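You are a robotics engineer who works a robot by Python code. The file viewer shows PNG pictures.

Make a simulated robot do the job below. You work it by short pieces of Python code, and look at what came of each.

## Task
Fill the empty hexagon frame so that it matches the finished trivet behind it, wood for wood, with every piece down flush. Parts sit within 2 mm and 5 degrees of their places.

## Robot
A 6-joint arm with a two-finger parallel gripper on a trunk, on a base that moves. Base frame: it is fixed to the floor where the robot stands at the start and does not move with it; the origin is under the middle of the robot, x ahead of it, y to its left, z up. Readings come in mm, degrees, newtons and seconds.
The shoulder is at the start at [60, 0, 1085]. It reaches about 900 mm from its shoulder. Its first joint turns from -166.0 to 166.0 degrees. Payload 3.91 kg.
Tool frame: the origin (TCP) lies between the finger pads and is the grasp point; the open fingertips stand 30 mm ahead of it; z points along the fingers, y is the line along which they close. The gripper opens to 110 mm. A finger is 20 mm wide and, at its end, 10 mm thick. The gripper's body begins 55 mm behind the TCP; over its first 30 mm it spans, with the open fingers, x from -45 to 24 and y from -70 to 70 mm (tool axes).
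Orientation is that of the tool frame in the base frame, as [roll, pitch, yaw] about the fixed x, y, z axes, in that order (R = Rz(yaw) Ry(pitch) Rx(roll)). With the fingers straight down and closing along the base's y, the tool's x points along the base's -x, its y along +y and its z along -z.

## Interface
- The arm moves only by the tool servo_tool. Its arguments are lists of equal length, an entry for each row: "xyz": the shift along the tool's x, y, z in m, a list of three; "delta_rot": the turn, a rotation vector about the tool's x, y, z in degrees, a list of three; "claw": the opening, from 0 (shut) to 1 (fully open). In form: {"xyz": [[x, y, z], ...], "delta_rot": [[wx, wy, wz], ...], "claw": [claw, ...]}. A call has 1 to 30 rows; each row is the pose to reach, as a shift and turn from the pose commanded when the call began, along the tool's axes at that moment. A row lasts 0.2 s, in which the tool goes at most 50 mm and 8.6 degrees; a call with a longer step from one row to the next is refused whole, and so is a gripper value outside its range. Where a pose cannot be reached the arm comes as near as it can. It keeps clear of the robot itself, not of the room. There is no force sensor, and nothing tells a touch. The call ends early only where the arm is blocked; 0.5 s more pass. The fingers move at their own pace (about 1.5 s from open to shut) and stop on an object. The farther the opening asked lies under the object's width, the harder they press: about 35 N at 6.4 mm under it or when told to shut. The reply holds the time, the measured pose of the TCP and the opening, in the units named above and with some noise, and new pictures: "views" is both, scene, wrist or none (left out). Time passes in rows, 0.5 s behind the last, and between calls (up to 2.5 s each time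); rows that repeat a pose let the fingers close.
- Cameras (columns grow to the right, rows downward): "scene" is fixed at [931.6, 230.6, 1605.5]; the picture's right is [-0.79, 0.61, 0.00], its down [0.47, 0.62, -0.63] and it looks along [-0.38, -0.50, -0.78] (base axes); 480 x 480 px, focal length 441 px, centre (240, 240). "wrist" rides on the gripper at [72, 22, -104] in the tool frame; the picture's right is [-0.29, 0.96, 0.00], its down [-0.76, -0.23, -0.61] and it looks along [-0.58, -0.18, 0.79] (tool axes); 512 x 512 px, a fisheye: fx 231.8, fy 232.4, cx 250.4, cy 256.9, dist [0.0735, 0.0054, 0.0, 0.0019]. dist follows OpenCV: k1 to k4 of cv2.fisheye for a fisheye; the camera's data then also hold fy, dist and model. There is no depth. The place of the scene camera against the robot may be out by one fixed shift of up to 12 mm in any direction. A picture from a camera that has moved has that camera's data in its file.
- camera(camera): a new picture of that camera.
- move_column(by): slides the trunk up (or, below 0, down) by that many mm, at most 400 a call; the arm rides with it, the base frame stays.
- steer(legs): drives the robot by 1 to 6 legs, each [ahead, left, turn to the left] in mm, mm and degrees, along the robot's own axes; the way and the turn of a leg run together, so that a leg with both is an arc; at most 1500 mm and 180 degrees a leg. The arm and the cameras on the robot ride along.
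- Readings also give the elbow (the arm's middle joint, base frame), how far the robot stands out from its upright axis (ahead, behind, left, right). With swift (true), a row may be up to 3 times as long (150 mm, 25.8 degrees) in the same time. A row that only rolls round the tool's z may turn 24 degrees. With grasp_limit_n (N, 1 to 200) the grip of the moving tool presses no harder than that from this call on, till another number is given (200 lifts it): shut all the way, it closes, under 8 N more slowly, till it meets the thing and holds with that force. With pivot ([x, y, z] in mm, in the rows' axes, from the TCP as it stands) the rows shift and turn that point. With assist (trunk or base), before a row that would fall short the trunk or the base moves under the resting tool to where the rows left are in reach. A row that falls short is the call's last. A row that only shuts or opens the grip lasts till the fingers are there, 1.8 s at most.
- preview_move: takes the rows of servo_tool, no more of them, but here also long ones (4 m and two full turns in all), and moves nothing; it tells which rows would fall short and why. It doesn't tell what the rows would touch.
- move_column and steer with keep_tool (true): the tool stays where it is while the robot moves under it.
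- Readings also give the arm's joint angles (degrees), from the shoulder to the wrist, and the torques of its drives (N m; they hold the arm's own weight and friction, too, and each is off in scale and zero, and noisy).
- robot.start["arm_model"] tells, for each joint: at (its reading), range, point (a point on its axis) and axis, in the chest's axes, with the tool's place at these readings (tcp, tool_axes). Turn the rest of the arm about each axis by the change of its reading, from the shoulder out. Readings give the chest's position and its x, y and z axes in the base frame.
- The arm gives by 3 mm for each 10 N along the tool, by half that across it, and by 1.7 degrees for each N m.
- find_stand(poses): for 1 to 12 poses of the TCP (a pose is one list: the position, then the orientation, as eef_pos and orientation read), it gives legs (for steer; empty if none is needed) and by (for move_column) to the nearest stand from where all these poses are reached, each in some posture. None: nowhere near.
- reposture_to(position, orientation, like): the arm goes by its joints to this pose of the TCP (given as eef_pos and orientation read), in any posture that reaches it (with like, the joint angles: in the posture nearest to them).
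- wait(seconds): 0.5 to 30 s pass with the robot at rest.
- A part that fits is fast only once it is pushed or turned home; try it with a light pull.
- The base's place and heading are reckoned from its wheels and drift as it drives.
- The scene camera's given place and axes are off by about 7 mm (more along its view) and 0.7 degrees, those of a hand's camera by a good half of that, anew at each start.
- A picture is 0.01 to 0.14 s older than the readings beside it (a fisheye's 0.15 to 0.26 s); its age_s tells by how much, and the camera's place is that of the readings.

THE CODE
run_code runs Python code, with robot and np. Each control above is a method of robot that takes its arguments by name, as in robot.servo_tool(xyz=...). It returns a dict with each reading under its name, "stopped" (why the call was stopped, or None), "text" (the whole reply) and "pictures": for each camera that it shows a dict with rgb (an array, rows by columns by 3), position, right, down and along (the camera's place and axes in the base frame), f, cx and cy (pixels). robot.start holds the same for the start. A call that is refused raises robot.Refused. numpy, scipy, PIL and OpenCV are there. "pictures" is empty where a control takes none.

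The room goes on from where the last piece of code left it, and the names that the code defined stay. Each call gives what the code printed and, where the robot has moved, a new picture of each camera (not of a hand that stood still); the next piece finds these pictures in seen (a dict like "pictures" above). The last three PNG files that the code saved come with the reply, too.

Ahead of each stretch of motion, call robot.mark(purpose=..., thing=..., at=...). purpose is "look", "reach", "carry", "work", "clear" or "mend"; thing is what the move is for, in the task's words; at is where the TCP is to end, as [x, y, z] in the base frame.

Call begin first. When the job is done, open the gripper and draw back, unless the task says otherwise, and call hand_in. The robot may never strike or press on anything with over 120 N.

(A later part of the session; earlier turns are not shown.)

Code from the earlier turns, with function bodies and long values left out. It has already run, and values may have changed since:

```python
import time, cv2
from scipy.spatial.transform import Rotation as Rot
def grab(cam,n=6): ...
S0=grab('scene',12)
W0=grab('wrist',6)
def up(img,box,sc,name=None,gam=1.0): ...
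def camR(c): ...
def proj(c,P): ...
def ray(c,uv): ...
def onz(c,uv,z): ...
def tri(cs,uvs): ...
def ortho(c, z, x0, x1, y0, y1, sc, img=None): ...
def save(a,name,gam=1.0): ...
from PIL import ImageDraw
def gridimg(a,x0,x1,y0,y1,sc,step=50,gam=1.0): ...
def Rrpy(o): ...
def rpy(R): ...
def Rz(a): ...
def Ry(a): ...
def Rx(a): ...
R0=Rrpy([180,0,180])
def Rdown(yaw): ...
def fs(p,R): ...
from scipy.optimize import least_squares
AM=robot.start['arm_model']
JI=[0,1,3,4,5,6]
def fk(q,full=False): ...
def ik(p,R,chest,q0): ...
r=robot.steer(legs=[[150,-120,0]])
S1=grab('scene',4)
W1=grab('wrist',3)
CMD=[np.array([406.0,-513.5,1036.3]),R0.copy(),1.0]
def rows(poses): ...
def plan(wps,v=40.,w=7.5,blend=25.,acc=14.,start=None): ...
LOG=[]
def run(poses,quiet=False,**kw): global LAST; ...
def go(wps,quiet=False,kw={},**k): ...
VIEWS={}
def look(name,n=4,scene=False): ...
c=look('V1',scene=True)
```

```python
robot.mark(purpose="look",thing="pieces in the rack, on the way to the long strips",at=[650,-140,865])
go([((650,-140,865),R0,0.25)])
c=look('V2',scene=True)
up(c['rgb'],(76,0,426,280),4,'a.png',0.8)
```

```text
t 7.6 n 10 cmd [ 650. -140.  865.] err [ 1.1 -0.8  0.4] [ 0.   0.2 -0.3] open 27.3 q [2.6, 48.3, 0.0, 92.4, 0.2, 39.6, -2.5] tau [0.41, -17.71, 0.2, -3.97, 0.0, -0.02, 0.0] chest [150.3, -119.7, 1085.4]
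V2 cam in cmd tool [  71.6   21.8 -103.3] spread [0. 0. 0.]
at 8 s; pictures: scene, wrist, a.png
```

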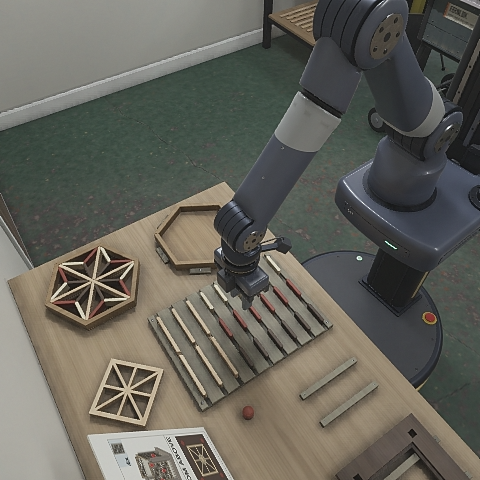

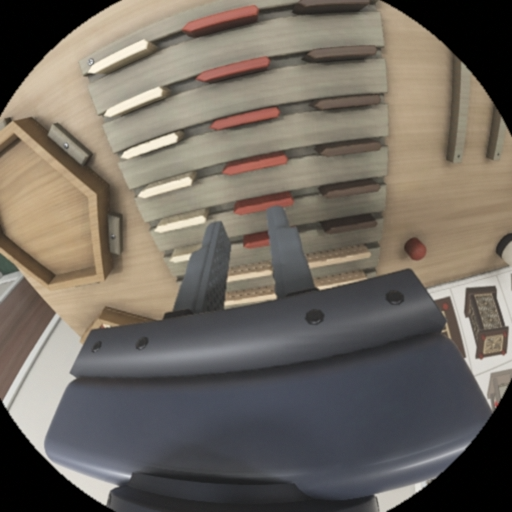

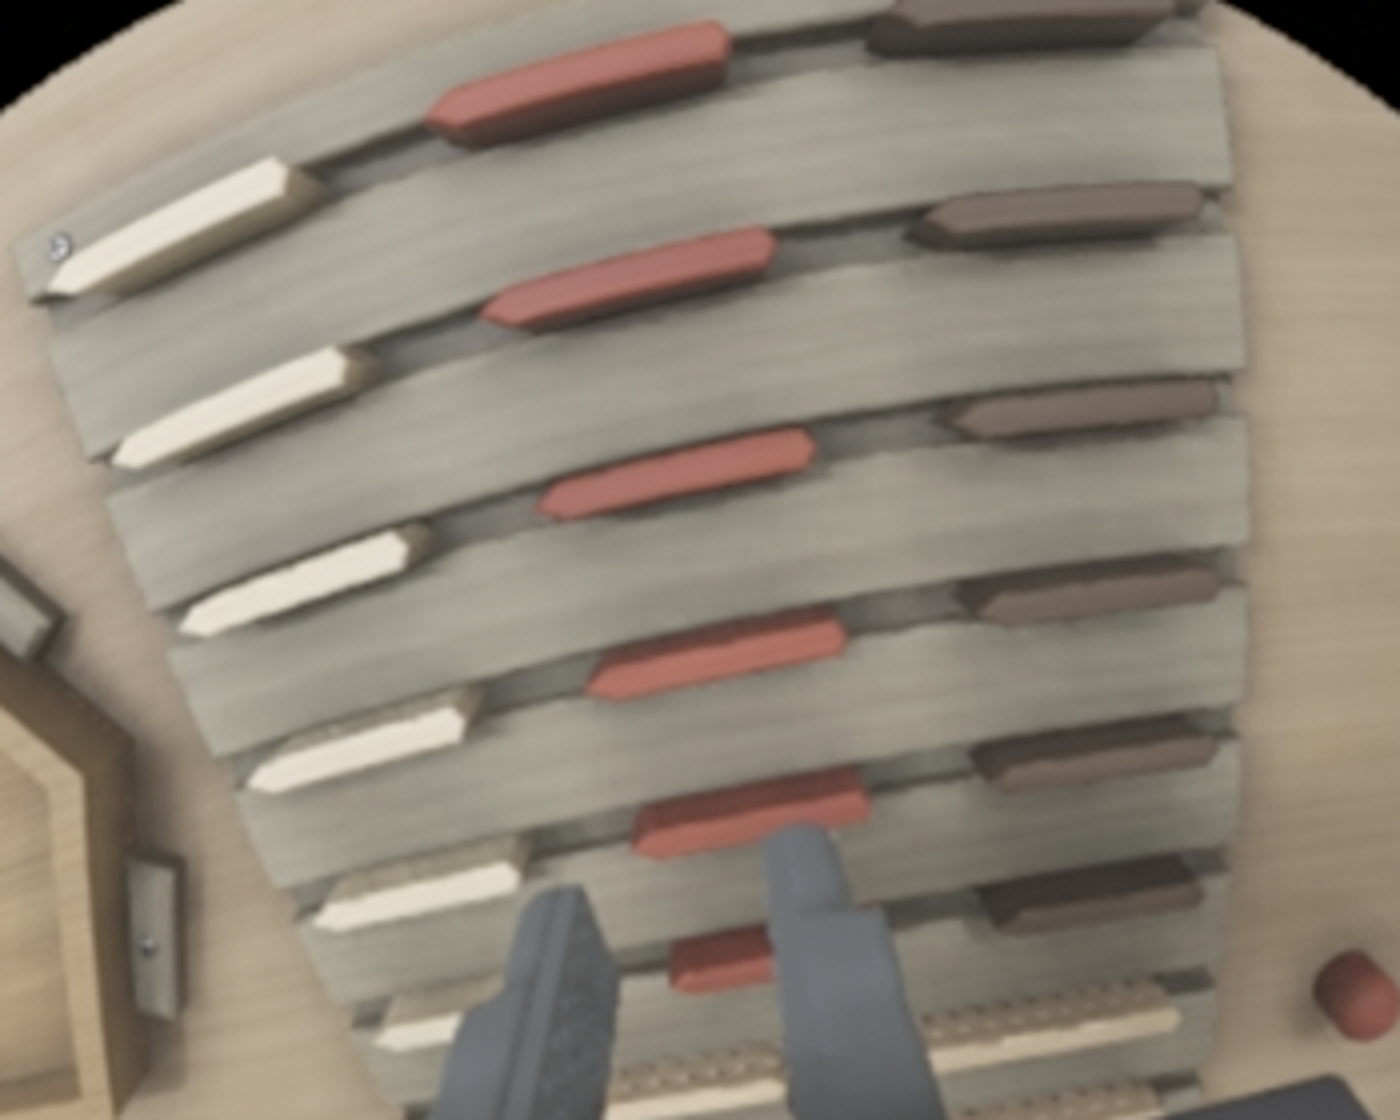

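```python
V1=VIEWS['V1'];V2=VIEWS['V2']
def v1(x,y):return (56+x/3.5,20+y/3.5)
def v2(x,y):return (76+x/4,y/4)
print('white1 tip',tri([V1,V2],[v1(1283,122),v2(48,292)]))
print('white2 tip',tri([V1,V2],[v1(1280,282),v2(110,464)]))
print('white3 tip',tri([V1,V2],[v1(1272,430),v2(178,631)]))
print('frame in top',tri([V1,V2],[v1(1078,388),v2(45,785)]))
print('frame out top',tri([V1,V2],[v1(1127,385),v2(82,775)]))
print('frame out bot',onz(V2,v2(135,742),760))
print('screw',tri([V1,V2],[v1(994,157),(66.5,146)]))
box=(470,760,-490,20)
a=ortho(V1,785,*box,2.7);b=ortho(V2,785,*box,2.7)
gridimg(a,*box,2.7).save('a.png');gridimg(b,*box,2.7).save('b.png')
```

```text
white1 tip (array([ 531.34, -220.17,  796.29]), [array([  5.28, -24.26]), array([ 8.58, 24.19])])
white2 tip (array([ 564.97, -226.05,  795.5 ]), [array([  3.75, -24.55]), array([ 6.85, 24.42])])
white3 tip (array([ 598.93, -231.48,  794.59]), [array([  1.92, -23.17]), array([ 4.85, 22.82])])
frame in top (array([ 599.23, -281.85,  788.62]), [array([-0.31, -2.99]), array([0.9 , 2.39])])
frame out top (array([ 600.77, -269.85,  789.39]), [array([-0.24, -2.58]), array([0.78, 2.13])])
frame out bot [ 600.63 -273.58  760.  ]
screw (array([ 547.29, -286.66,  772.81]), [array([-0.12, -1.34]), array([0.52, 0.99])])
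at 8 s; pictures: a.png, b.png
```

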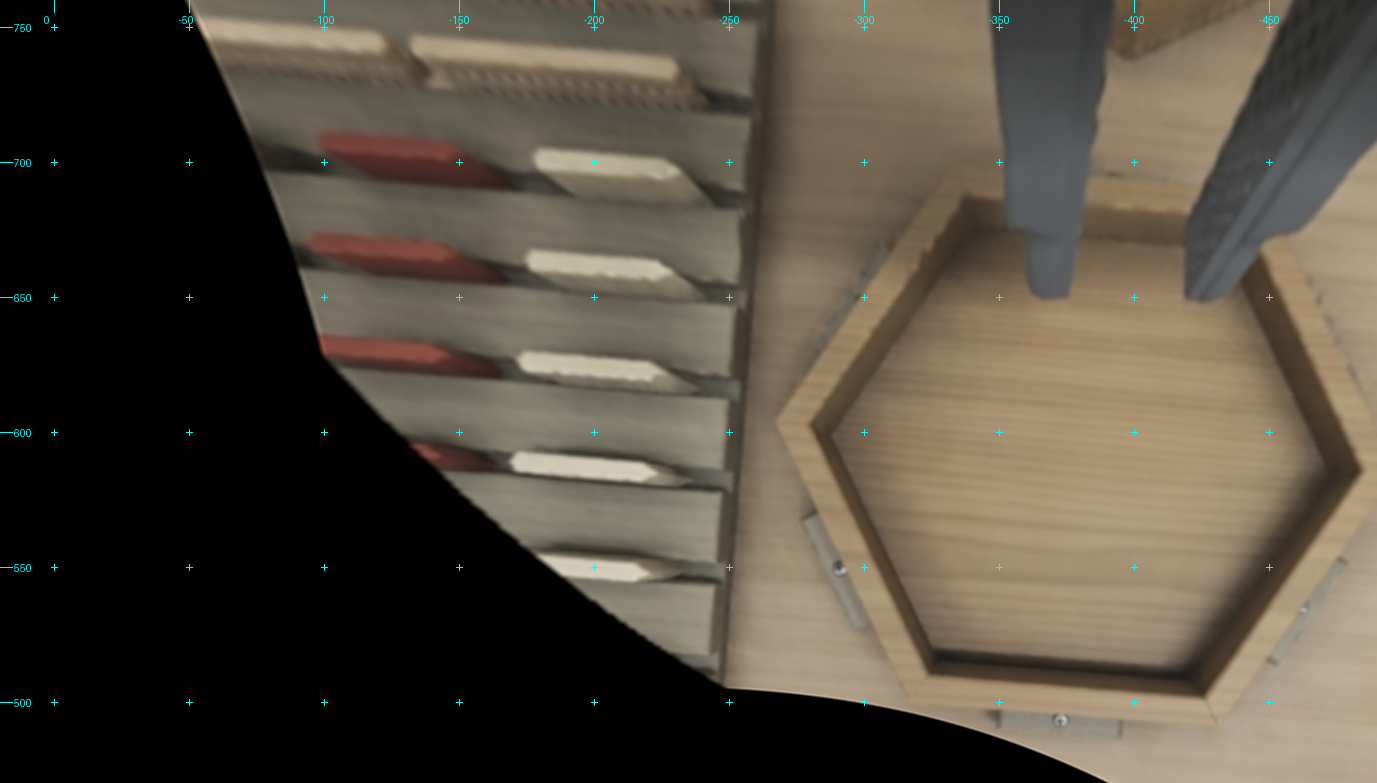

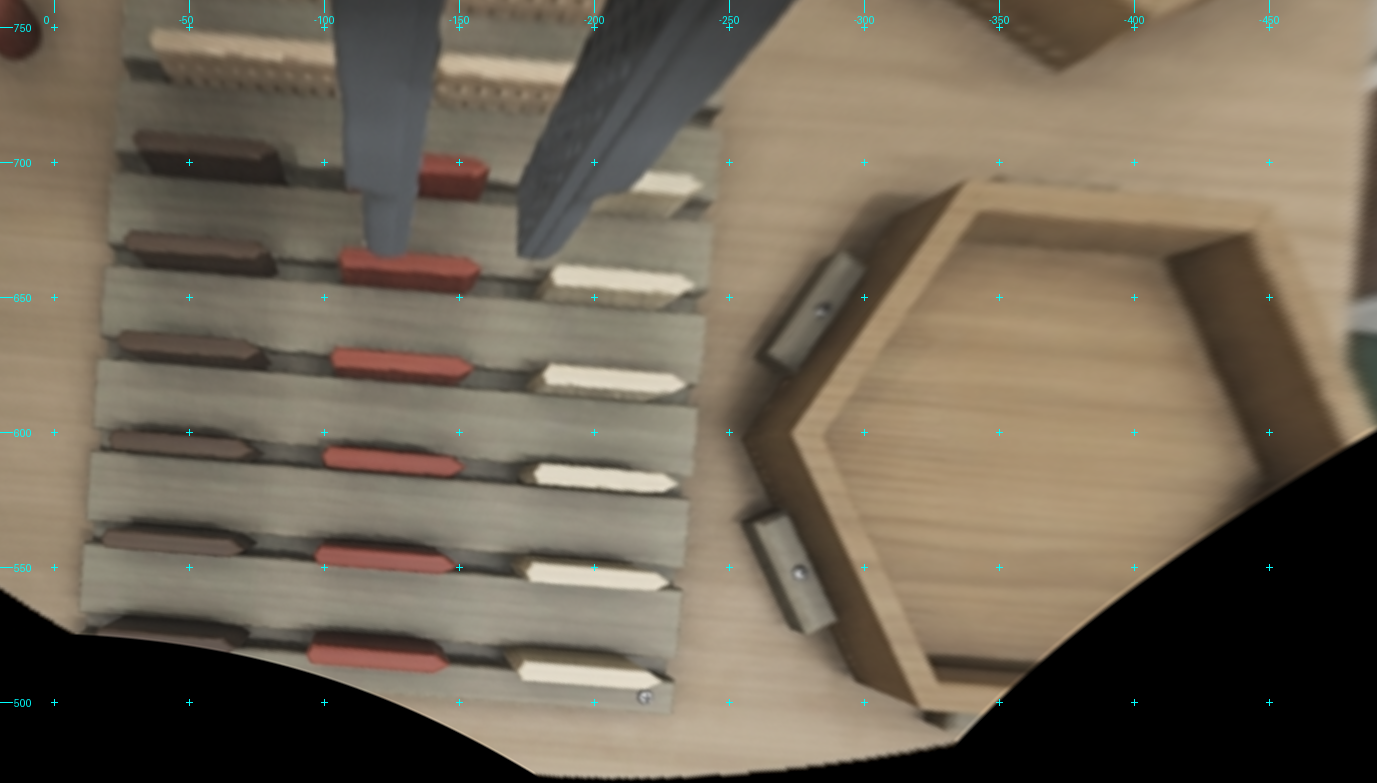

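```python
robot.mark(purpose="look",thing="lap notches of the three long strips",at=[765,-130,848])
go([((765,-130,848),R0,0.25)])
c=look('V3',scene=True)
up(c['rgb'],(190,130,310,260),9,'a.png',1.0)
box=(700,830,-260,-10)
gridimg(ortho(c,794,*box,5.5),*box,5.5).save('b.png')
```

```text
t 9.1 n 6 cmd [ 765. -130.  848.] err [1.1 0.8 0.1] [ 0.   0.2 -0.2] open 27.3 q [1.0, 62.0, 0.0, 65.4, 0.2, 52.8, -0.9] tau [0.14, -22.16, 0.14, -4.84, -0.03, -0.05, 0.04] chest [150.6, -119.6, 1085.4]
V3 cam in cmd tool [  71.1   22.4 -103.9] spread [0. 0. 0.]
at 9 s; pictures: scene, wrist, a.png, b.png
```

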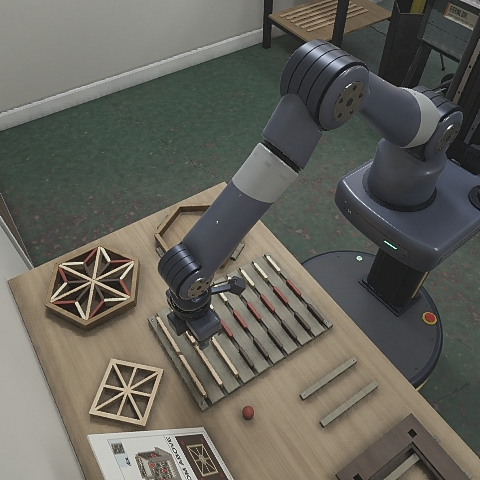

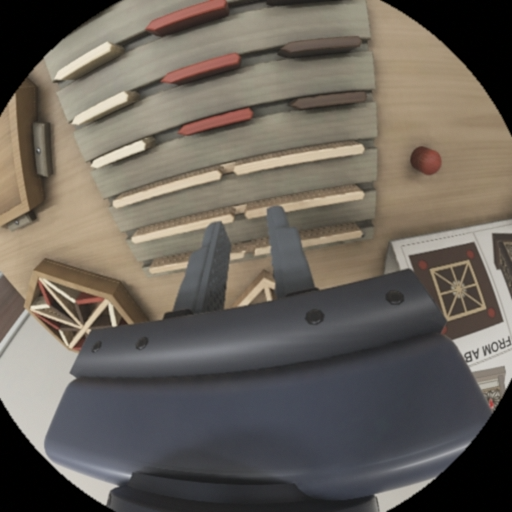

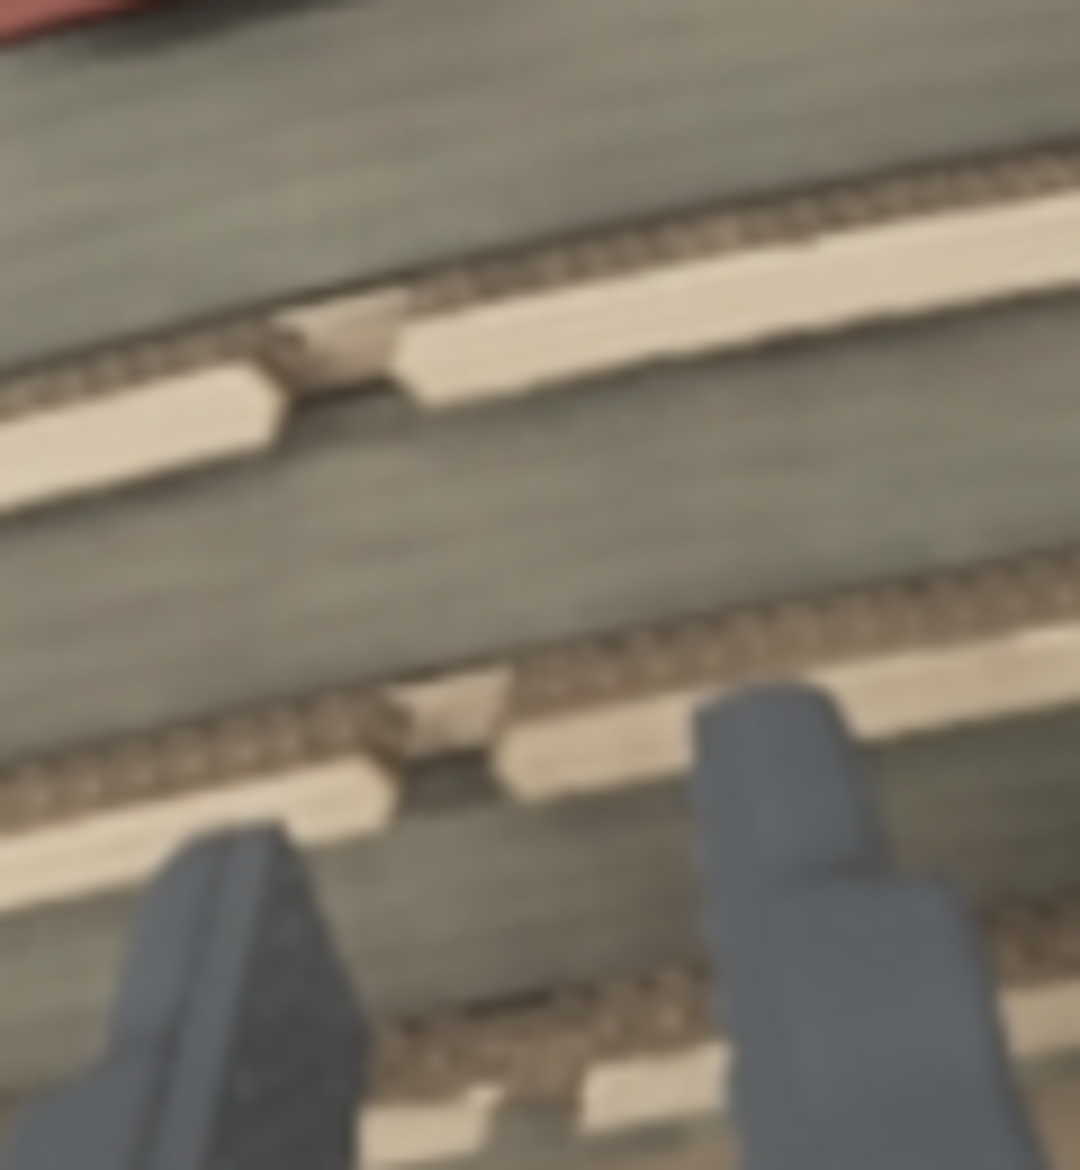

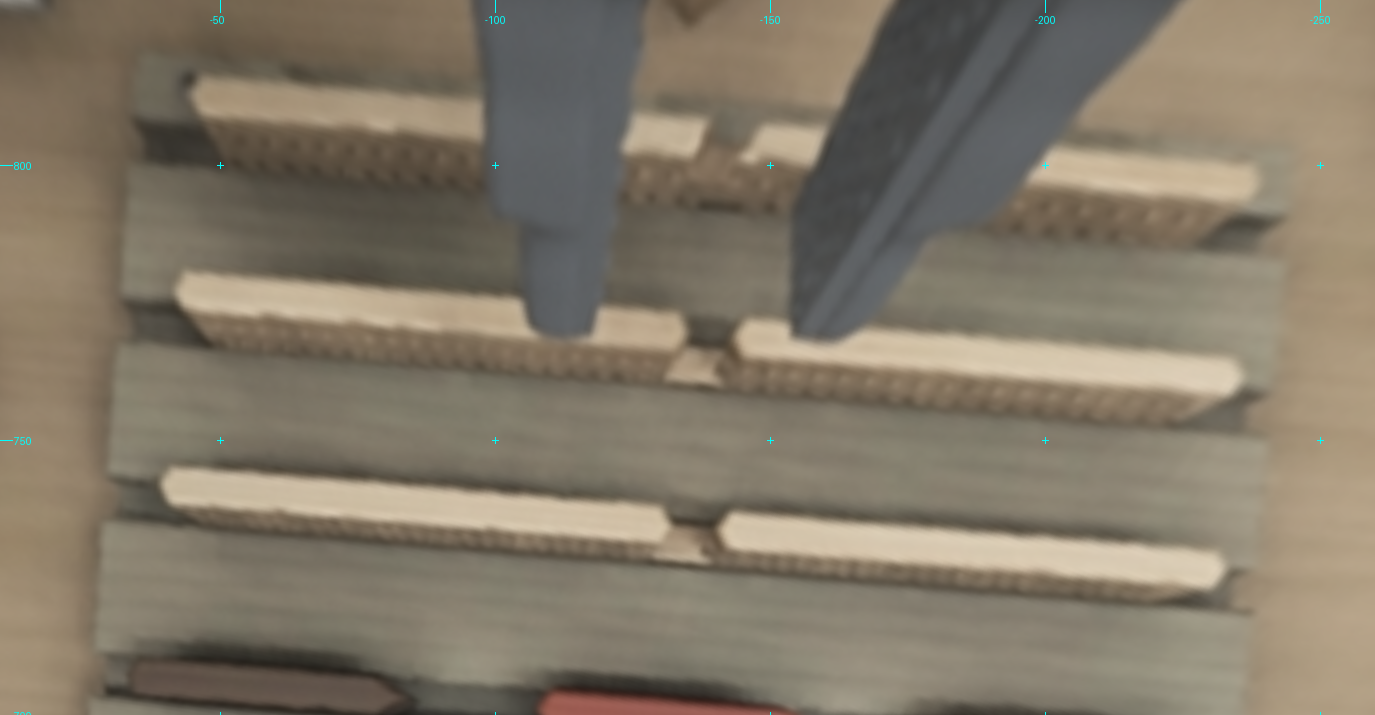

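```python
src=r'''
import numpy as np, cv2
from scipy.ndimage import map_coordinates
def rotv(v):
    return cv2.Rodrigues(np.radians(np.asarray(v,float)))[0]
def rz(a):
    a=np.radians(a);c,s=np.cos(a),np.sin(a);return np.array([[c,-s,0],[s,c,0],[0,0,1.]])
class Prism:
    # convex CCW polygon in local xy, from z0 to z1; pose R,t; use: which edges are fitted
    def __init__(s,name,poly,z0,z1,R,t,top=None,bot=None,vert=None):
        s.name=name;s.poly=np.asarray(poly,float);s.z0=z0;s.z1=z1;s.R=R;s.t=np.asarray(t,float);n=len(s.poly)
        s.top=range(n) if top is None else top;s.bot=[] if bot is None else bot;s.vert=[] if vert is None else vert
    def edges(s):
        n=len(s.poly);T=np.c_[s.poly,np.full(n,s.z1)]@s.R.T+s.t;B=np.c_[s.poly,np.full(n,s.z0)]@s.R.T+s.t
        E=[(T[i],T[(i+1)%n]) for i in s.top]+[(B[i],B[(i+1)%n]) for i in s.bot]+[(B[i],T[i]) for i in s.vert]
        return E
    def names(s):
        return [s.name+':t%d'%i for i in s.top]+[s.name+':b%d'%i for i in s.bot]+[s.name+':v%d'%i for i in s.vert]
    def hit(s,C,P,shr=0.05):
        c=(C-s.t)@s.R;p=(P-s.t)@s.R;e=np.roll(s.poly,-1,0)-s.poly
        N=np.c_[e[:,1],-e[:,0],np.zeros(len(e))];N/=np.linalg.norm(N,axis=1,keepdims=True)
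        D=(N[:,:2]*s.poly).sum(1);N=np.r_[N,[[0,0,1],[0,0,-1]]];D=np.r_[D,s.z1,-s.z0]-shr
        a=N@c-D;b=(p-c)@N.T
        with np.errstate(divide='ignore',invalid='ignore'):t=-a/b
        lo=np.where(b<0,t,-np.inf).max(1);hi=np.where(b>0,t,np.inf).min(1)
        return (np.maximum(lo,0)<np.minimum(hi,1))
def project(K,R,C,P):
    q=(P-C)@R.T
    if K.get('model')=='fisheye':
        r=np.hypot(q[...,0],q[...,1]);th=np.arctan2(r,q[...,2]);k=K['dist'];t2=th*th
        s=th*(1+t2*(k[0]+t2*(k[1]+t2*(k[2]+t2*k[3]))))/np.maximum(r,1e-9)
        return np.stack([K['f']*q[...,0]*s+K['cx'],K['fy']*q[...,1]*s+K['cy']],-1)
    return np.stack([K['f']*q[...,0]/q[...,2]+K['cx'],K['f']*q[...,1]/q[...,2]+K['cy']],-1)
def alledges(prs):
    E=[];N=[]
    for p in prs:E+=p.edges();N+=p.names()
    return np.array(E),N
def samples(prs,K,R,C,mask,step=2.0,trim=2.0,occl=()):
    E,N=alledges(prs);I=[];T=[]
    uv=project(K,R,C,E);L=np.linalg.norm(uv[:,0]-uv[:,1],axis=1)
    for i in range(len(E)):
        if L[i]>2*trim+0.5 and L[i]<900:
            n=int((L[i]-2*trim)/step)+1;t=np.linspace(trim,L[i]-trim,n)/L[i] if n>1 else np.array([.5])
            I+=[i]*n;T+=list(t)
    I=np.array(I);T=np.array(T);d=E[I,1]-E[I,0];P=E[I,0]+T[:,None]*d
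    u=project(K,R,C,P);u2=project(K,R,C,P+d*1e-3);tg=u2-u;tg/=np.linalg.norm(tg,axis=1,keepdims=True)
    nr=np.c_[tg[:,1],-tg[:,0]];H,W=mask.shape
    ok=(u[:,0]>4)&(u[:,0]<W-4)&(u[:,1]>4)&(u[:,1]<H-4)&(((P-C)@R[2])>0)
    ok[ok]=mask[u[ok,1].astype(int),u[ok,0].astype(int)]
    for p in list(prs)+list(occl):
        j=np.where(ok)[0]
        if len(j):ok[j[p.hit(C,P[j])]]=False
    return dict(I=I[ok],T=T[ok],u=u[ok],n=nr[ok],tg=tg[ok],names=N)
def measure(img,S,rng=3.0,gmin=4.0,sep=2.6):
    from scipy.spatial import cKDTree
    u,n,tg=S['u'],S['n'],S['tg'];s=np.arange(-rng-1,rng+1.01,0.25)
    prof=0
    for o in(-0.7,0,0.7):
        q=u[:,None]+s[None,:,None]*n[:,None]+o*tg[:,None]-0.5
        prof=prof+np.stack([map_coordinates(img[...,k],[q[...,1],q[...,0]],order=3,prefilter=False,mode='nearest') for k in range(3)],-1)/3
    g=(prof[:,4:]-prof[:,:-4]);sg=s[2:-2];G=np.sqrt((g**2).mean(-1))
    pk=np.zeros_like(G,bool);pk[:,1:-1]=(G[:,1:-1]>=G[:,:-2])&(G[:,1:-1]>G[:,2:])
    sc=np.where(pk&(np.abs(sg)<=rng),G*np.exp(-.5*(sg/(0.7*rng))**2),0);j=sc.argmax(1).clip(1,len(sg)-2);a=np.arange(len(u))
    g0,g1,g2=G[a,j-1],G[a,j],G[a,j+1];off=sg[j]+0.25*np.clip(.5*(g0-g2)/np.minimum(g0-2*g1+g2,-1e-9),-1,1)
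    ok=(sc.max(1)>0)&(g1>gmin);pol=np.sign(g[a,j].sum(-1))
    if sep>0:
        pr=cKDTree(u).query_pairs(sep+0.6,output_type='ndarray')
        if len(pr):
            A,B=pr.T;dn=np.abs(((u[A]-u[B])*n[A]).sum(1))
            bad=(S['I'][A]!=S['I'][B])&(np.abs((n[A]*n[B]).sum(1))>0.9)&(dn<sep)&(dn>0.05)
            ga=g1[A[bad]];gb=g1[B[bad]];ok[A[bad]]=False;ok[B[bad]]=False
    return dict(I=S['I'][ok],T=S['T'][ok],n=n[ok],m=(u+off[:,None]*n)[ok],g=g1[ok],pol=pol[ok],names=S['names'])
'''
open('ef.py','w').write(src);exec(src)
from scipy.ndimage import spline_filter
def prep(c):
    if 'spl' not in c:c['spl']=np.stack([spline_filter(c['rgb'][...,k],3) for k in range(3)],-1)
    return c['spl']
# static mask of gripper body and lens circle
yy,xx=np.mgrid[:512,:512]
body=np.zeros((512,512),np.uint8)
cv2.fillPoly(body,[np.array([(68,375),(80,335),(90,322),(165,315),(240,302),(320,286),(408,266),(420,275),(447,318),(448,335),(470,372),(495,410),(512,512),(0,512),(42,440)])],1)
lens=cv2.erode((V1['rgb'].max(-1)+V2['rgb'].max(-1)>25).astype(np.uint8),np.ones((9,9),np.uint8))
MASK0=(body==0)&(lens>0)
# nominal hand-eye from the given data
c=W0;Rc0=camR(c)@R0      # camera axes in the tool frame (rows)
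print(Rc0*100, R0.T@(c['position']-np.array(robot.start['eef_pos'])))
for k in('V1','V2','V3'):
    c=VIEWS[k];print(k,np.degrees(Rot.from_matrix(camR(c).T@Rc0@c['cmd'][1].T).as_rotvec()),c['read']['orientation'])
up(W1['rgb'],(130,170,400,330),5,'a.png',0.6)
up(V3['rgb'],(160,190,330,330),8,'b.png',0.6)
```

```text
[[-28.82  95.76  -0.02]
 [-75.92 -22.86 -60.93]
 [-58.35 -17.55  79.29]] [  70.6   22.7 -104.7]
V1 [ 0.24  0.34 -0.41] [179.9, -0.2, 179.7]
V2 [ 0.22  0.4  -0.33] [180.0, -0.2, 179.7]
V3 [ 0.19  0.36 -0.35] [180.0, -0.2, 179.8]
Traceback (most recent call last):
  File "code12", line 92, in <module>
    up(V3['rgb'],(160,190,330,330),8,'b.png',0.6)
       ^^
NameError: name 'V3' is not defined
at 9 s; pictures: a.png
```

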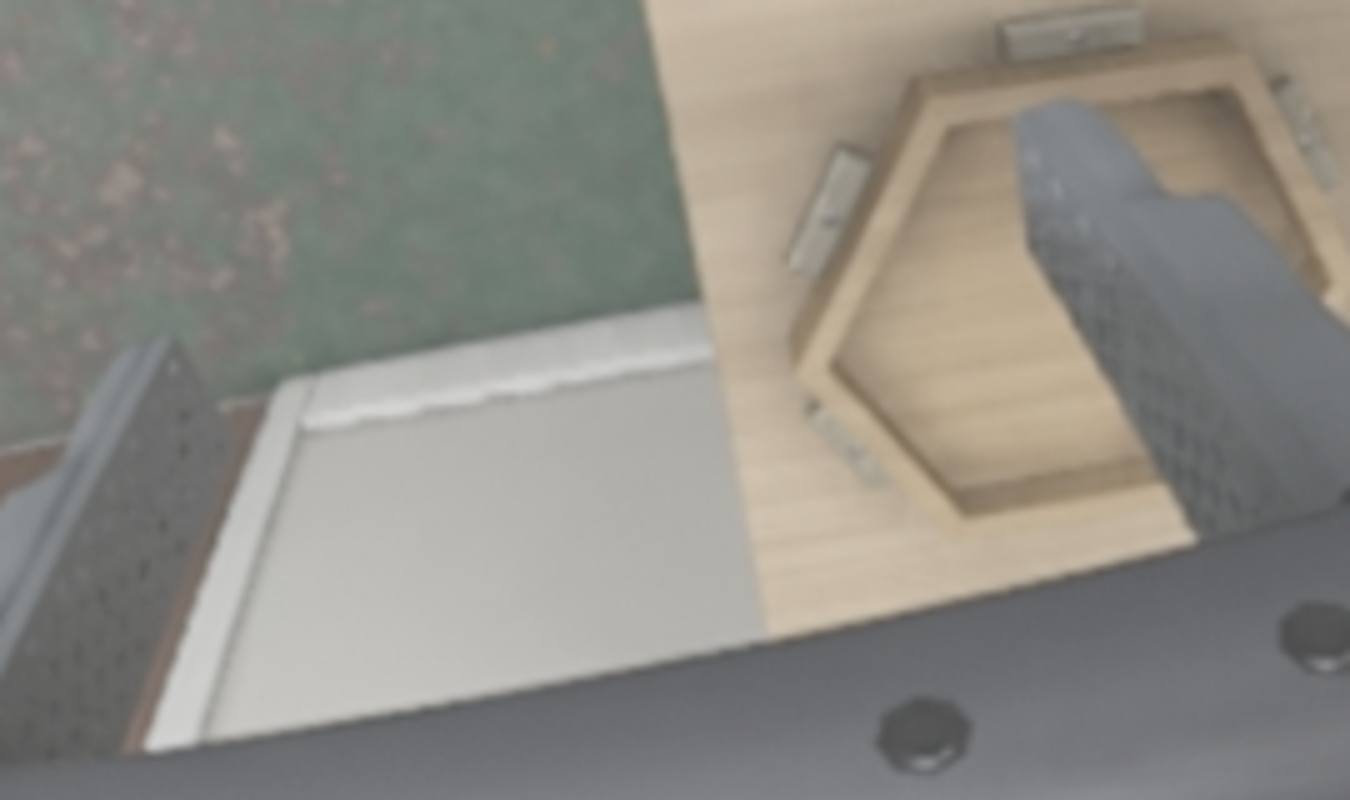

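```python
V3=VIEWS['V3']
T0=np.array([71.6,21.9,-104.0])
PAR=dict(zt=765.,H=24.,fx=594.,fy=-381.,fa=-4.5,ai=84.5,ww=10.,t=7.,Ll=48.,Ls=194.,hr=4.,rx=624.,ry=-127.5,ra=-4.4,pitch=35.5,du=74.,
         hx=0.,hy=0.,hz=0.,ha=0.,hb=0.,hc=0.,bias=0.,sx=0.,sy=0.,sz=0.,sa=0.,sb=0.,sc=0.)
S3=np.sqrt(3)
def leafpoly(L,t): # sharp end toward +x, centred between the two tips
    return [(L/2,0),(L/2-t/2*S3,t/2),(-L/2+t/2/S3,t/2),(-L/2,0),(-L/2+t/2/S3,-t/2),(L/2-t/2*S3,-t/2)]
def leaf(name,R,p,Q,bot=False):
    return [Prism(name,leafpoly(Q['Ll'],Q['t']),-Q['H'],0,R,p,bot=range(6) if bot else None,vert=[0,3] if bot else None)]
def strip(name,R,p,Q,kind,bot=False):
    # origin: middle of the top face; x along it. kind A: notch up, B: middle, C: notch down
    L,t,H=Q['Ls'],Q['t'],Q['H'];k=t/2/S3;g=Q.get('gap',9.2)/2;out=[]
    for sg in(0,180):
        if kind=='A':poly=[(L/2,0),(L/2-k,t/2),(g+k,t/2),(g,0),(g+k,-t/2),(L/2-k,-t/2)];top=range(6)
        elif kind=='B':poly=[(L/2,0),(L/2-k,t/2),(g+k,t/2),(g,0),(g-k,-t/2),(L/2-k,-t/2)];top=range(6)
        else:poly=[(L/2,0),(L/2-k,t/2),(0,t/2),(0,0),(0,-t/2),(L/2-k,-t/2)];top=[0,1,4,5]
        out.append(Prism(name+'_%d'%sg,poly,-H,0,R@rz(sg),p,top=top,bot=[0,1,4,5] if bot else None,vert=[0] if bot else None))
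    return out
def framepr(Q):
    out=[];ai=Q['ai'];ao=ai+Q['ww']
    for i in range(6):
        out.append(Prism('F%d'%i,[(ai,-ai/S3),(ao,-ao/S3),(ao,ao/S3),(ai,ai/S3)],0,Q['H'],rz(Q['fa']+60*i),(Q['fx'],Q['fy'],Q['zt']),top=[1,3],bot=[3],vert=[0]))
    return out
COL={'D':-1,'R':0,'W':1}
RACK=[c+str(i) for c in 'DRW' for i in range(6)]+['L6','L7','L8']
def rackpose(n,Q):
    i=int(n[1]);u=COL.get(n[0],0)*Q['du'];R=rz(Q['ra']-90)
    p=np.array([Q['rx'],Q['ry'],Q['zt']+Q['hr']+Q['H']])+R@np.array([u+Q.get(n+'u',0),(i-3)*Q['pitch']+Q.get(n+'v',0),0])
    return R@rz(Q.get(n+'a',0)),p
def rackpr(Q,names=RACK):
    out=[]
    for n in names:
        R,p=rackpose(n,Q)
        out+=leaf(n,R,p,Q) if n[0]!='L' else strip(n,R,p,Q,'B' if n=='L8' else 'A')
    return out
def toolpose(c,Q,name):
    p=c['p0']+np.array([Q.get(name+k,0) for k in('_x','_y','_z')])
    return p,rotv([Q.get(name+k,0) for k in('_a','_b','_c')])@c['R0']
def handeye(Q): return Rc0@rotv([Q['ha'],Q['hb'],Q['hc']]).T,T0+np.array([Q['hx'],Q['hy'],Q['hz']])
def campose(c,Q,name):
    if c.get('model')!='fisheye':
        return camR(c)@rotv([Q['sa'],Q['sb'],Q['sc']]).T,c['position']+np.array([Q['sx'],Q['sy'],Q['sz']])
    p,R=toolpose(c,Q,name);Rc,Tc=handeye(Q)
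    return Rc@R.T,p+R@Tc
def initview(c,read):
    Rt=camR(c).T@Rc0;pc=c['position']-Rt@T0
    c['R0']=Rt;c['p0']=(pc+np.array(read['eef_pos']))/2;c['op']=read['opening']
def fingers(p,R,op,m=0.):
    out=[]
    for sg in(1,-1):
        y0,y1,y2=[sg*(op/2+d) for d in(-m,10+m,17+m)]
        box=lambda a,b,w:[(-w,min(a,b)),(w,min(a,b)),(w,max(a,b)),(-w,max(a,b))]
        out.append(Prism('fin%d'%sg,box(y0,y1,10+m),-55,30+m,R,p,bot=[],vert=range(4)))
        out.append(Prism('fib%d'%sg,box(y0,y2,11+m),-55,0+m,R,p,top=[]))
    return out
initview(W0,robot.start);initview(W1,dict(eef_pos=[405.4,-513.1,1037.2],opening=110.4))
for k in('V1','V2','V3'):initview(VIEWS[k],VIEWS[k]['read'])
VIEWS['W0']=W0;VIEWS['W1']=W1;VIEWS['S0']=S0
def overlay(c,R,C,prs,box,sc,name,gam=0.85,mask=None,occl=(),M=None):
    im=up(c['rgb'],box,sc,None,gam);d=ImageDraw.Draw(im)
    S=samples(prs,c,R,C,np.ones(c['rgb'].shape[:2],bool) if mask is None else mask,step=1.2,trim=0.1,occl=occl)
    for u in S['u']:
        x,y=(u-box[:2])*sc;d.ellipse([x-.8,y-.8,x+.8,y+.8],fill=(0,255,255))
    if M is not None:
        for u in M['m']:
            x,y=(u-box[:2])*sc;d.ellipse([x-1,y-1,x+1,y+1],fill=(255,0,255))
    if name:im.save(name)
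    return im
for n,f,box in(('V1','a.png',(100,0,512,300)),('V3','b.png',(40,0,400,300))):
    c=VIEWS[n];R,C=campose(c,PAR,n);p,Rt=toolpose(c,PAR,n)
    overlay(c,R,C,framepr(PAR)+rackpr(PAR)+fingers(p,Rt,c['op']),box,3.3,f,mask=MASK0)
```

```text
at 9 s; pictures: a.png, b.png
```

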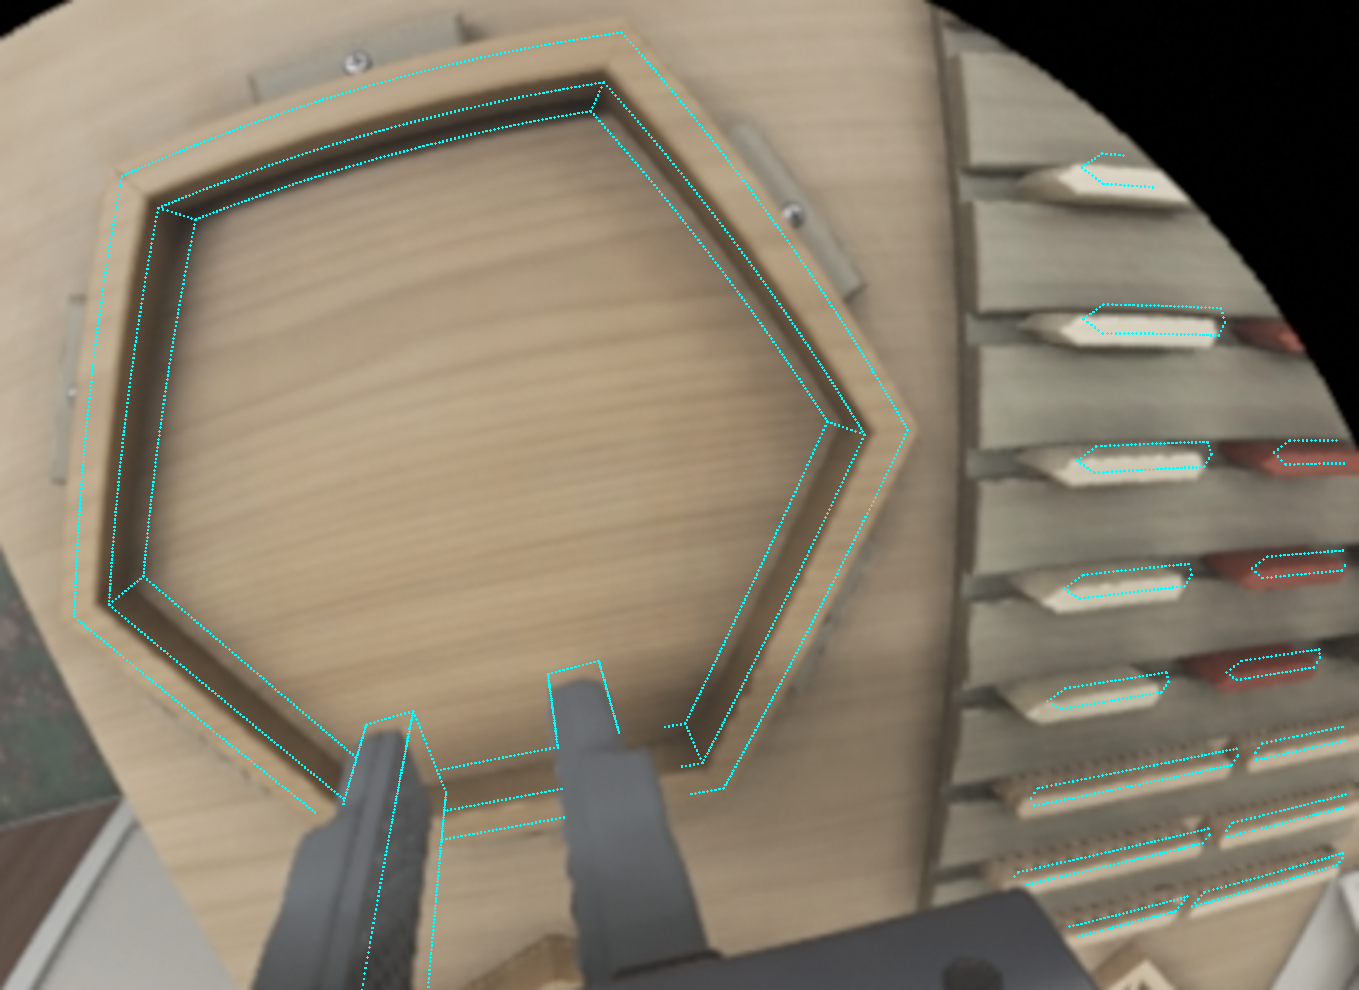

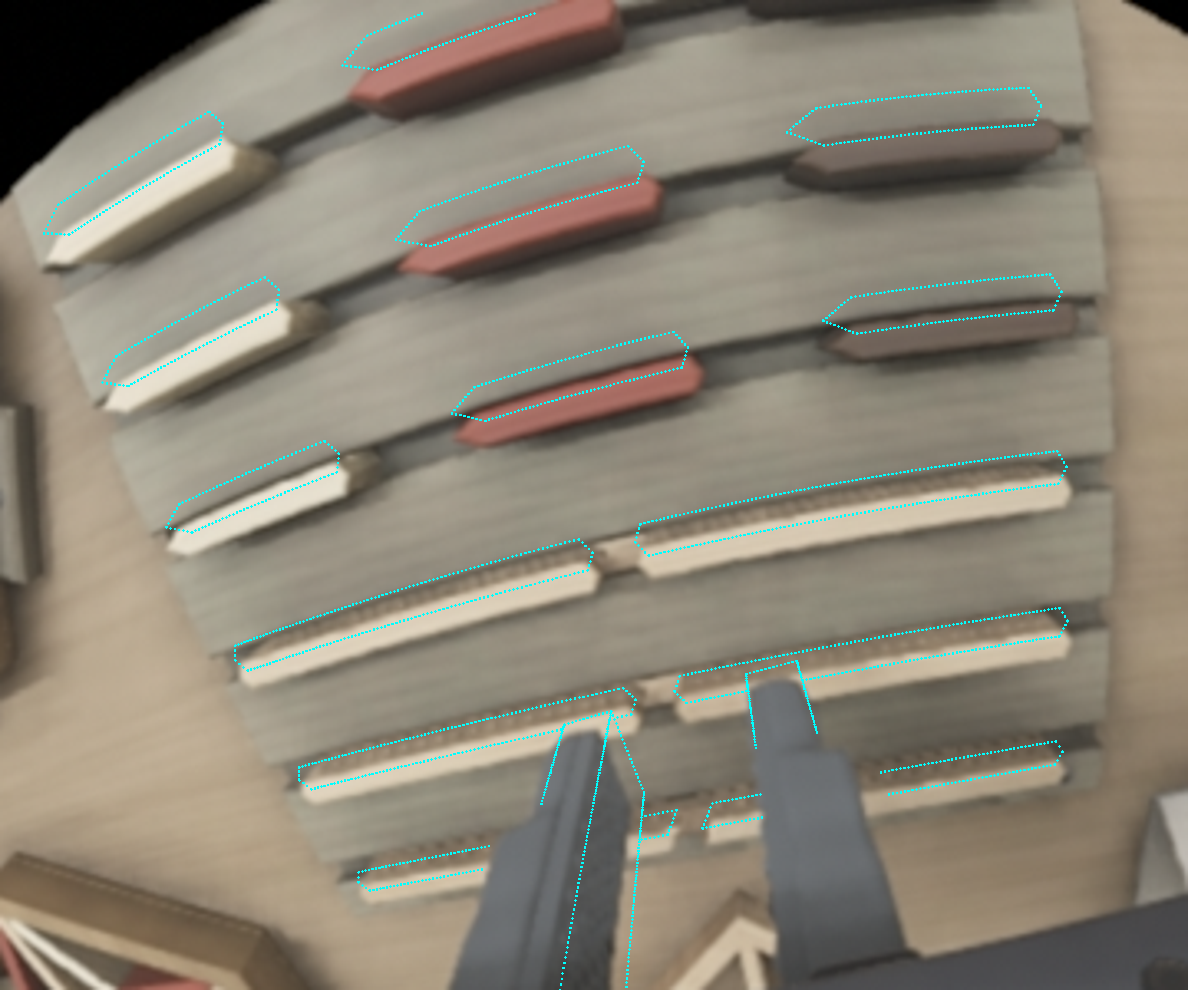

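```python
def keypt(k,Q):
    if k[0]=='F':
        a=np.radians(Q['fa']+int(k[1:]));r=Q['ai']*2/S3;return np.array([Q['fx']+r*np.cos(a),Q['fy']+r*np.sin(a),Q['zt']+Q['H']])
    R,p=rackpose(k[:2],Q);L=Q['Ls'] if k[0]=='L' else Q['Ll']
    return p+R[:,0]*L/2*(1 if k[2]=='s' else -1)
def mk(d,x0,y0,sc):return {k:np.array([x0+v[0]/sc,y0+v[1]/sc]) for k,v in d.items()}
KP={'V1':mk(dict(F30=(693,767),F90=(872,430),F150=(608,67),F210=(149,197),F270=(96,604),W1s=(1053,176),W2s=(1060,324),W3s=(1056,466),W4s=(1043,592),W5s=(1025,711)),100,0,3.3),
'V2':mk(dict(W0s=(48,292),W1s=(110,464),W2s=(178,631),W3s=(243,787),W4s=(311,923),W5s=(373,1043),R0s=(426,122),R1s=(479,317),R2s=(535,508),R3s=(585,692),R0b=(732,42),R1b=(777,245),R2b=(818,450),R3b=(847,638),D1b=(1203,198),D2b=(1218,397),F90=(45,785)),76,0,4),
'V3':mk(dict(W3s=(46,265),W4s=(103,408),W5s=(167,550),R3s=(350,96),R4s=(399,268),R5s=(456,437),R4b=(663,191),R5b=(704,372),D4b=(1061,135),D5b=(1077,320),L6s=(240,673),L6b=(1072,490),L7s=(300,793),L7b=(1070,645)),40,0,3.3),
'S0':{**mk(dict(F270=(903,165),F210=(1128,155),F150=(1260,295),F90=(1152,477),F30=(880,487),F330=(775,322)),30,180,6),**mk(dict(W0s=(818,92),W5s=(422,310),L8s=(165,460),L8b=(448,930),L6s=(340,360),L6b=(638,805),R0b=(1022,328)),130,240,6)},
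'W1':mk(dict(F210=(945,125),F150=(1232,87),F270=(833,365),F330=(960,492)),130,170,5)}
def viewpri(names,sp=0.6,sr=0.1):
    return {n+k:(0,sp if k in('_x','_y','_z') else sr) for n in names if n[0]!='S' for k in('_x','_y','_z','_a','_b','_c')}
PRI0=dict(hx=(0,4),hy=(0,4),hz=(0,4),ha=(0,.5),hb=(0,.5),hc=(0,.5),sx=(0,9),sy=(0,9),sz=(0,9),sa=(0,.7),sb=(0,.7),sc=(0,.7))
def solve(Q,pri,resf,loss='soft_l1',nfev=15,fs=1.0):
    ks=list(pri);x0=np.array([Q.get(k,pri[k][0]) for k in ks],float);mu=np.array([pri[k][0] for k in ks]);sg=np.array([pri[k][1] for k in ks])
    def f(x):
        q=dict(Q);q.update(zip(ks,x));return resf(q)
    x=x0.copy()
    for it in range(nfev):
        r=f(x)
        if it<2 or it%3==0:
            J=np.stack([(f(x+np.eye(len(x))[i]*1e-2)-r)/1e-2 for i in range(len(x))],1)
        w=1/(1+(r/fs)**2) if loss=='cauchy' else 1/np.sqrt(1+(r/fs)**2)
        A=J.T@(J*w[:,None])+np.diag(1/sg**2);dx=-np.linalg.solve(A,J.T@(w*r)+(x-mu)/sg**2);x=x+dx
        if np.abs(dx).max()<3e-3:break
    q=dict(Q);q.update(zip(ks,x));return q,dict(zip(ks,np.sqrt(np.diag(np.linalg.inv(A))))),f(x)
def reskp(Q):
    o=[]
    for n,d in KP.items():
        c=VIEWS[n];R,C=campose(c,Q,n)
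        o+=[(project(c,R,C,keypt(k,Q))-uv)/0.7 for k,uv in d.items()]
    return np.concatenate(o)
pri={**PRI0,**viewpri(KP),**{k:(PAR[k],50) for k in'zt fx fy fa ai Ll Ls hr rx ry ra pitch du'.split()}}
pri['hx']=pri['hy']=pri['hz']=(0,.01)
Q,sd,r=solve(PAR,pri,reskp)
def show(Q,sd,ks=None):print(', '.join('%s %.2f±%.2f'%(k,Q[k],sd[k]) for k in (ks or sd)))
show(Q,sd);print(r.std()*.7,np.abs(r).max())
```

```text
hx 0.00±0.01, hy -0.00±0.01, hz 0.00±0.01, ha -0.01±0.16, hb 0.27±0.19, hc 0.12±0.14, sx 5.32±5.43, sy 7.42±4.52, sz 11.95±5.57, sa -0.70±0.32, sb -0.27±0.35, sc -0.50±0.19, V1_x -0.05±0.48, V1_y -0.23±0.50, V1_z -0.36±0.53, V1_a -0.01±0.10, V1_b 0.01±0.10, V1_c -0.04±0.09, V2_x 1.20±0.44, V2_y 0.75±0.43, V2_z -0.10±0.46, V2_a 0.05±0.09, V2_b -0.03±0.10, V2_c -0.00±0.08, V3_x -1.27±0.48, V3_y -0.42±0.47, V3_z 0.33±0.46, V3_a -0.02±0.09, V3_b 0.06±0.10, V3_c 0.04±0.08, W1_x 0.09±0.57, W1_y -0.14±0.56, W1_z 0.08±0.59, W1_a -0.02±0.10, W1_b -0.03±0.10, W1_c -0.00±0.10, zt 764.71±0.84, fx 591.59±0.95, fy -381.70±0.88, fa -4.90±0.20, ai 86.47±0.37, Ll 51.94±0.34, Ls 200.22±0.93, hr 0.95±0.77, rx 626.26±0.71, ry -128.21±0.67, ra -4.77±0.14, pitch 35.89±0.13, du 77.38±0.33
0.7667289906274801 6.643686719851465
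at 9 s; pictures: none, as the robot has not moved
```

```python
def gmask(c):
    # static body mask plus the fingers, from their model
    m=MASK0.astype(np.uint8).copy();Rc,Tc=handeye(Q)
    for pr in fingers(np.zeros(3),np.eye(3),c['op'],m=2.0):
        V=np.r_[np.c_[pr.poly,np.full(4,pr.z0)],np.c_[pr.poly,np.full(4,pr.z1)]]
        cv2.fillConvexPoly(m,cv2.convexHull(project(c,Rc,Tc,V).astype(np.float32)).round().astype(np.int32),0)
    return m>0
def collect(Q,scenes,rng=2.5,**kw):
    MS={}
    for n,fn in scenes.items():
        c=VIEWS[n];R,C=campose(c,Q,n);mask=gmask(c) if c.get('model')=='fisheye' else np.ones((480,480),bool)
        S=samples(fn(Q),c,R,C,mask);MS[n]=measure(prep(c),S,rng,**kw)
    return MS
def edgeres(Q,scenes,MS,raw=False):
    o=[];cache={}
    for n,fn in scenes.items():
        c=VIEWS[n];R,C=campose(c,Q,n);M=MS[n]
        if fn not in cache:cache[fn]=alledges(fn(Q))[0]
        E=cache[fn];P=E[M['I'],0]+M['T'][:,None]*(E[M['I'],1]-E[M['I'],0])
        r=((project(c,R,C,P)-M['m'])*M['n']).sum(1)+Q['bias' if n[0]!='S' else 'sbias']*M['pol']
        o.append(r if raw else r*np.minimum(M['g']/15,1)/0.35)
    return o if raw else np.concatenate(o)
def fit(Q,scenes,pri,rngs=(2.5,1.8,1.5),verbose=True,**kw):
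    for rng in rngs:
        MS=collect(Q,scenes,rng,**kw)
        Q,sd,r=solve(Q,pri,lambda q:edgeres(q,scenes,MS),loss='cauchy',nfev=6)
    if verbose:
        for n,r in zip(scenes,edgeres(Q,scenes,MS,True)):print(n,len(r),'mad px %.2f'%(1.48*np.median(np.abs(r))),end='; ')
        print()
    return Q,sd,MS
world0=lambda Q:framepr(Q)+rackpr(Q)
scenes={n:world0 for n in('V1','V2','V3','W1','W0','S0')}
Q['sbias']=0
pri={**PRI0,**viewpri(scenes),**{k:(Q[k],20) for k in'zt fx fy fa ai ww H t Ll Ls hr rx ry ra pitch du'.split()},'bias':(0,.3),'sbias':(0,.3),'gap':(9.2,1)}
pri['hx']=pri['hy']=pri['hz']=(0,.01)
t=time.time();Q,sd,MS=fit(Q,scenes,pri);show(Q,sd);print(time.time()-t)
def ov(n,fn,box,sc,f,Qq=None,M=None):
    q=Qq or Q;c=VIEWS[n];R,C=campose(c,q,n);return overlay(c,R,C,fn(q),box,sc,f,mask=gmask(c) if n[0]!='S' else None,M=M)
ov('V1',world0,(100,0,512,300),3.3,'a.png');ov('V3',world0,(40,0,400,300),3.6,'b.png')
```

```text
V1 1345 mad px 0.22; V2 1352 mad px 0.29; V3 1153 mad px 0.22; W1 332 mad px 0.16; W0 88 mad px 0.15; S0 779 mad px 0.12; 
hx 0.00±0.01, hy 0.00±0.01, hz 0.00±0.01, ha 0.29±0.05, hb 0.52±0.05, hc -0.05±0.08, sx 11.71±1.67, sy 0.07±1.59, sz 16.18±1.52, sa -0.27±0.07, sb 0.09±0.11, sc -0.56±0.09, V1_x -0.64±0.34, V1_y -0.82±0.33, V1_z 0.17±0.32, V1_a 0.03±0.06, V1_b -0.02±0.06, V1_c 0.07±0.05, V2_x 0.97±0.36, V2_y 0.88±0.37, V2_z 0.21±0.32, V2_a -0.12±0.05, V2_b -0.13±0.05, V2_c -0.03±0.05, V3_x -1.11±0.42, V3_y -0.16±0.43, V3_z 0.20±0.32, V3_a 0.01±0.06, V3_b 0.12±0.06, V3_c -0.02±0.05, W1_x 1.26±0.48, W1_y -0.76±0.48, W1_z -0.19±0.47, W1_a -0.05±0.07, W1_b -0.06±0.07, W1_c -0.09±0.06, W0_x -0.52±0.52, W0_y 0.86±0.51, W0_z -0.45±0.52, W0_a 0.13±0.09, W0_b 0.11±0.08, W0_c 0.08±0.08, zt 768.51±0.45, fx 590.98±0.39, fy -383.57±0.39, fa -4.58±0.08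, ai 87.08±0.12, ww 10.19±0.04, H 20.66±0.09, t 6.81±0.02, Ll 52.36±0.11, Ls 199.74±0.47, hr 0.70±0.10, rx 625.24±0.39, ry -129.09±0.40, ra -4.52±0.08, pitch 36.11±0.05, du 77.51±0.12, bias -0.06±0.01, sbias 0.02±0.02, gap 8.81±0.27
3.508209228515625
at 9 s; pictures: a.png, b.png
```

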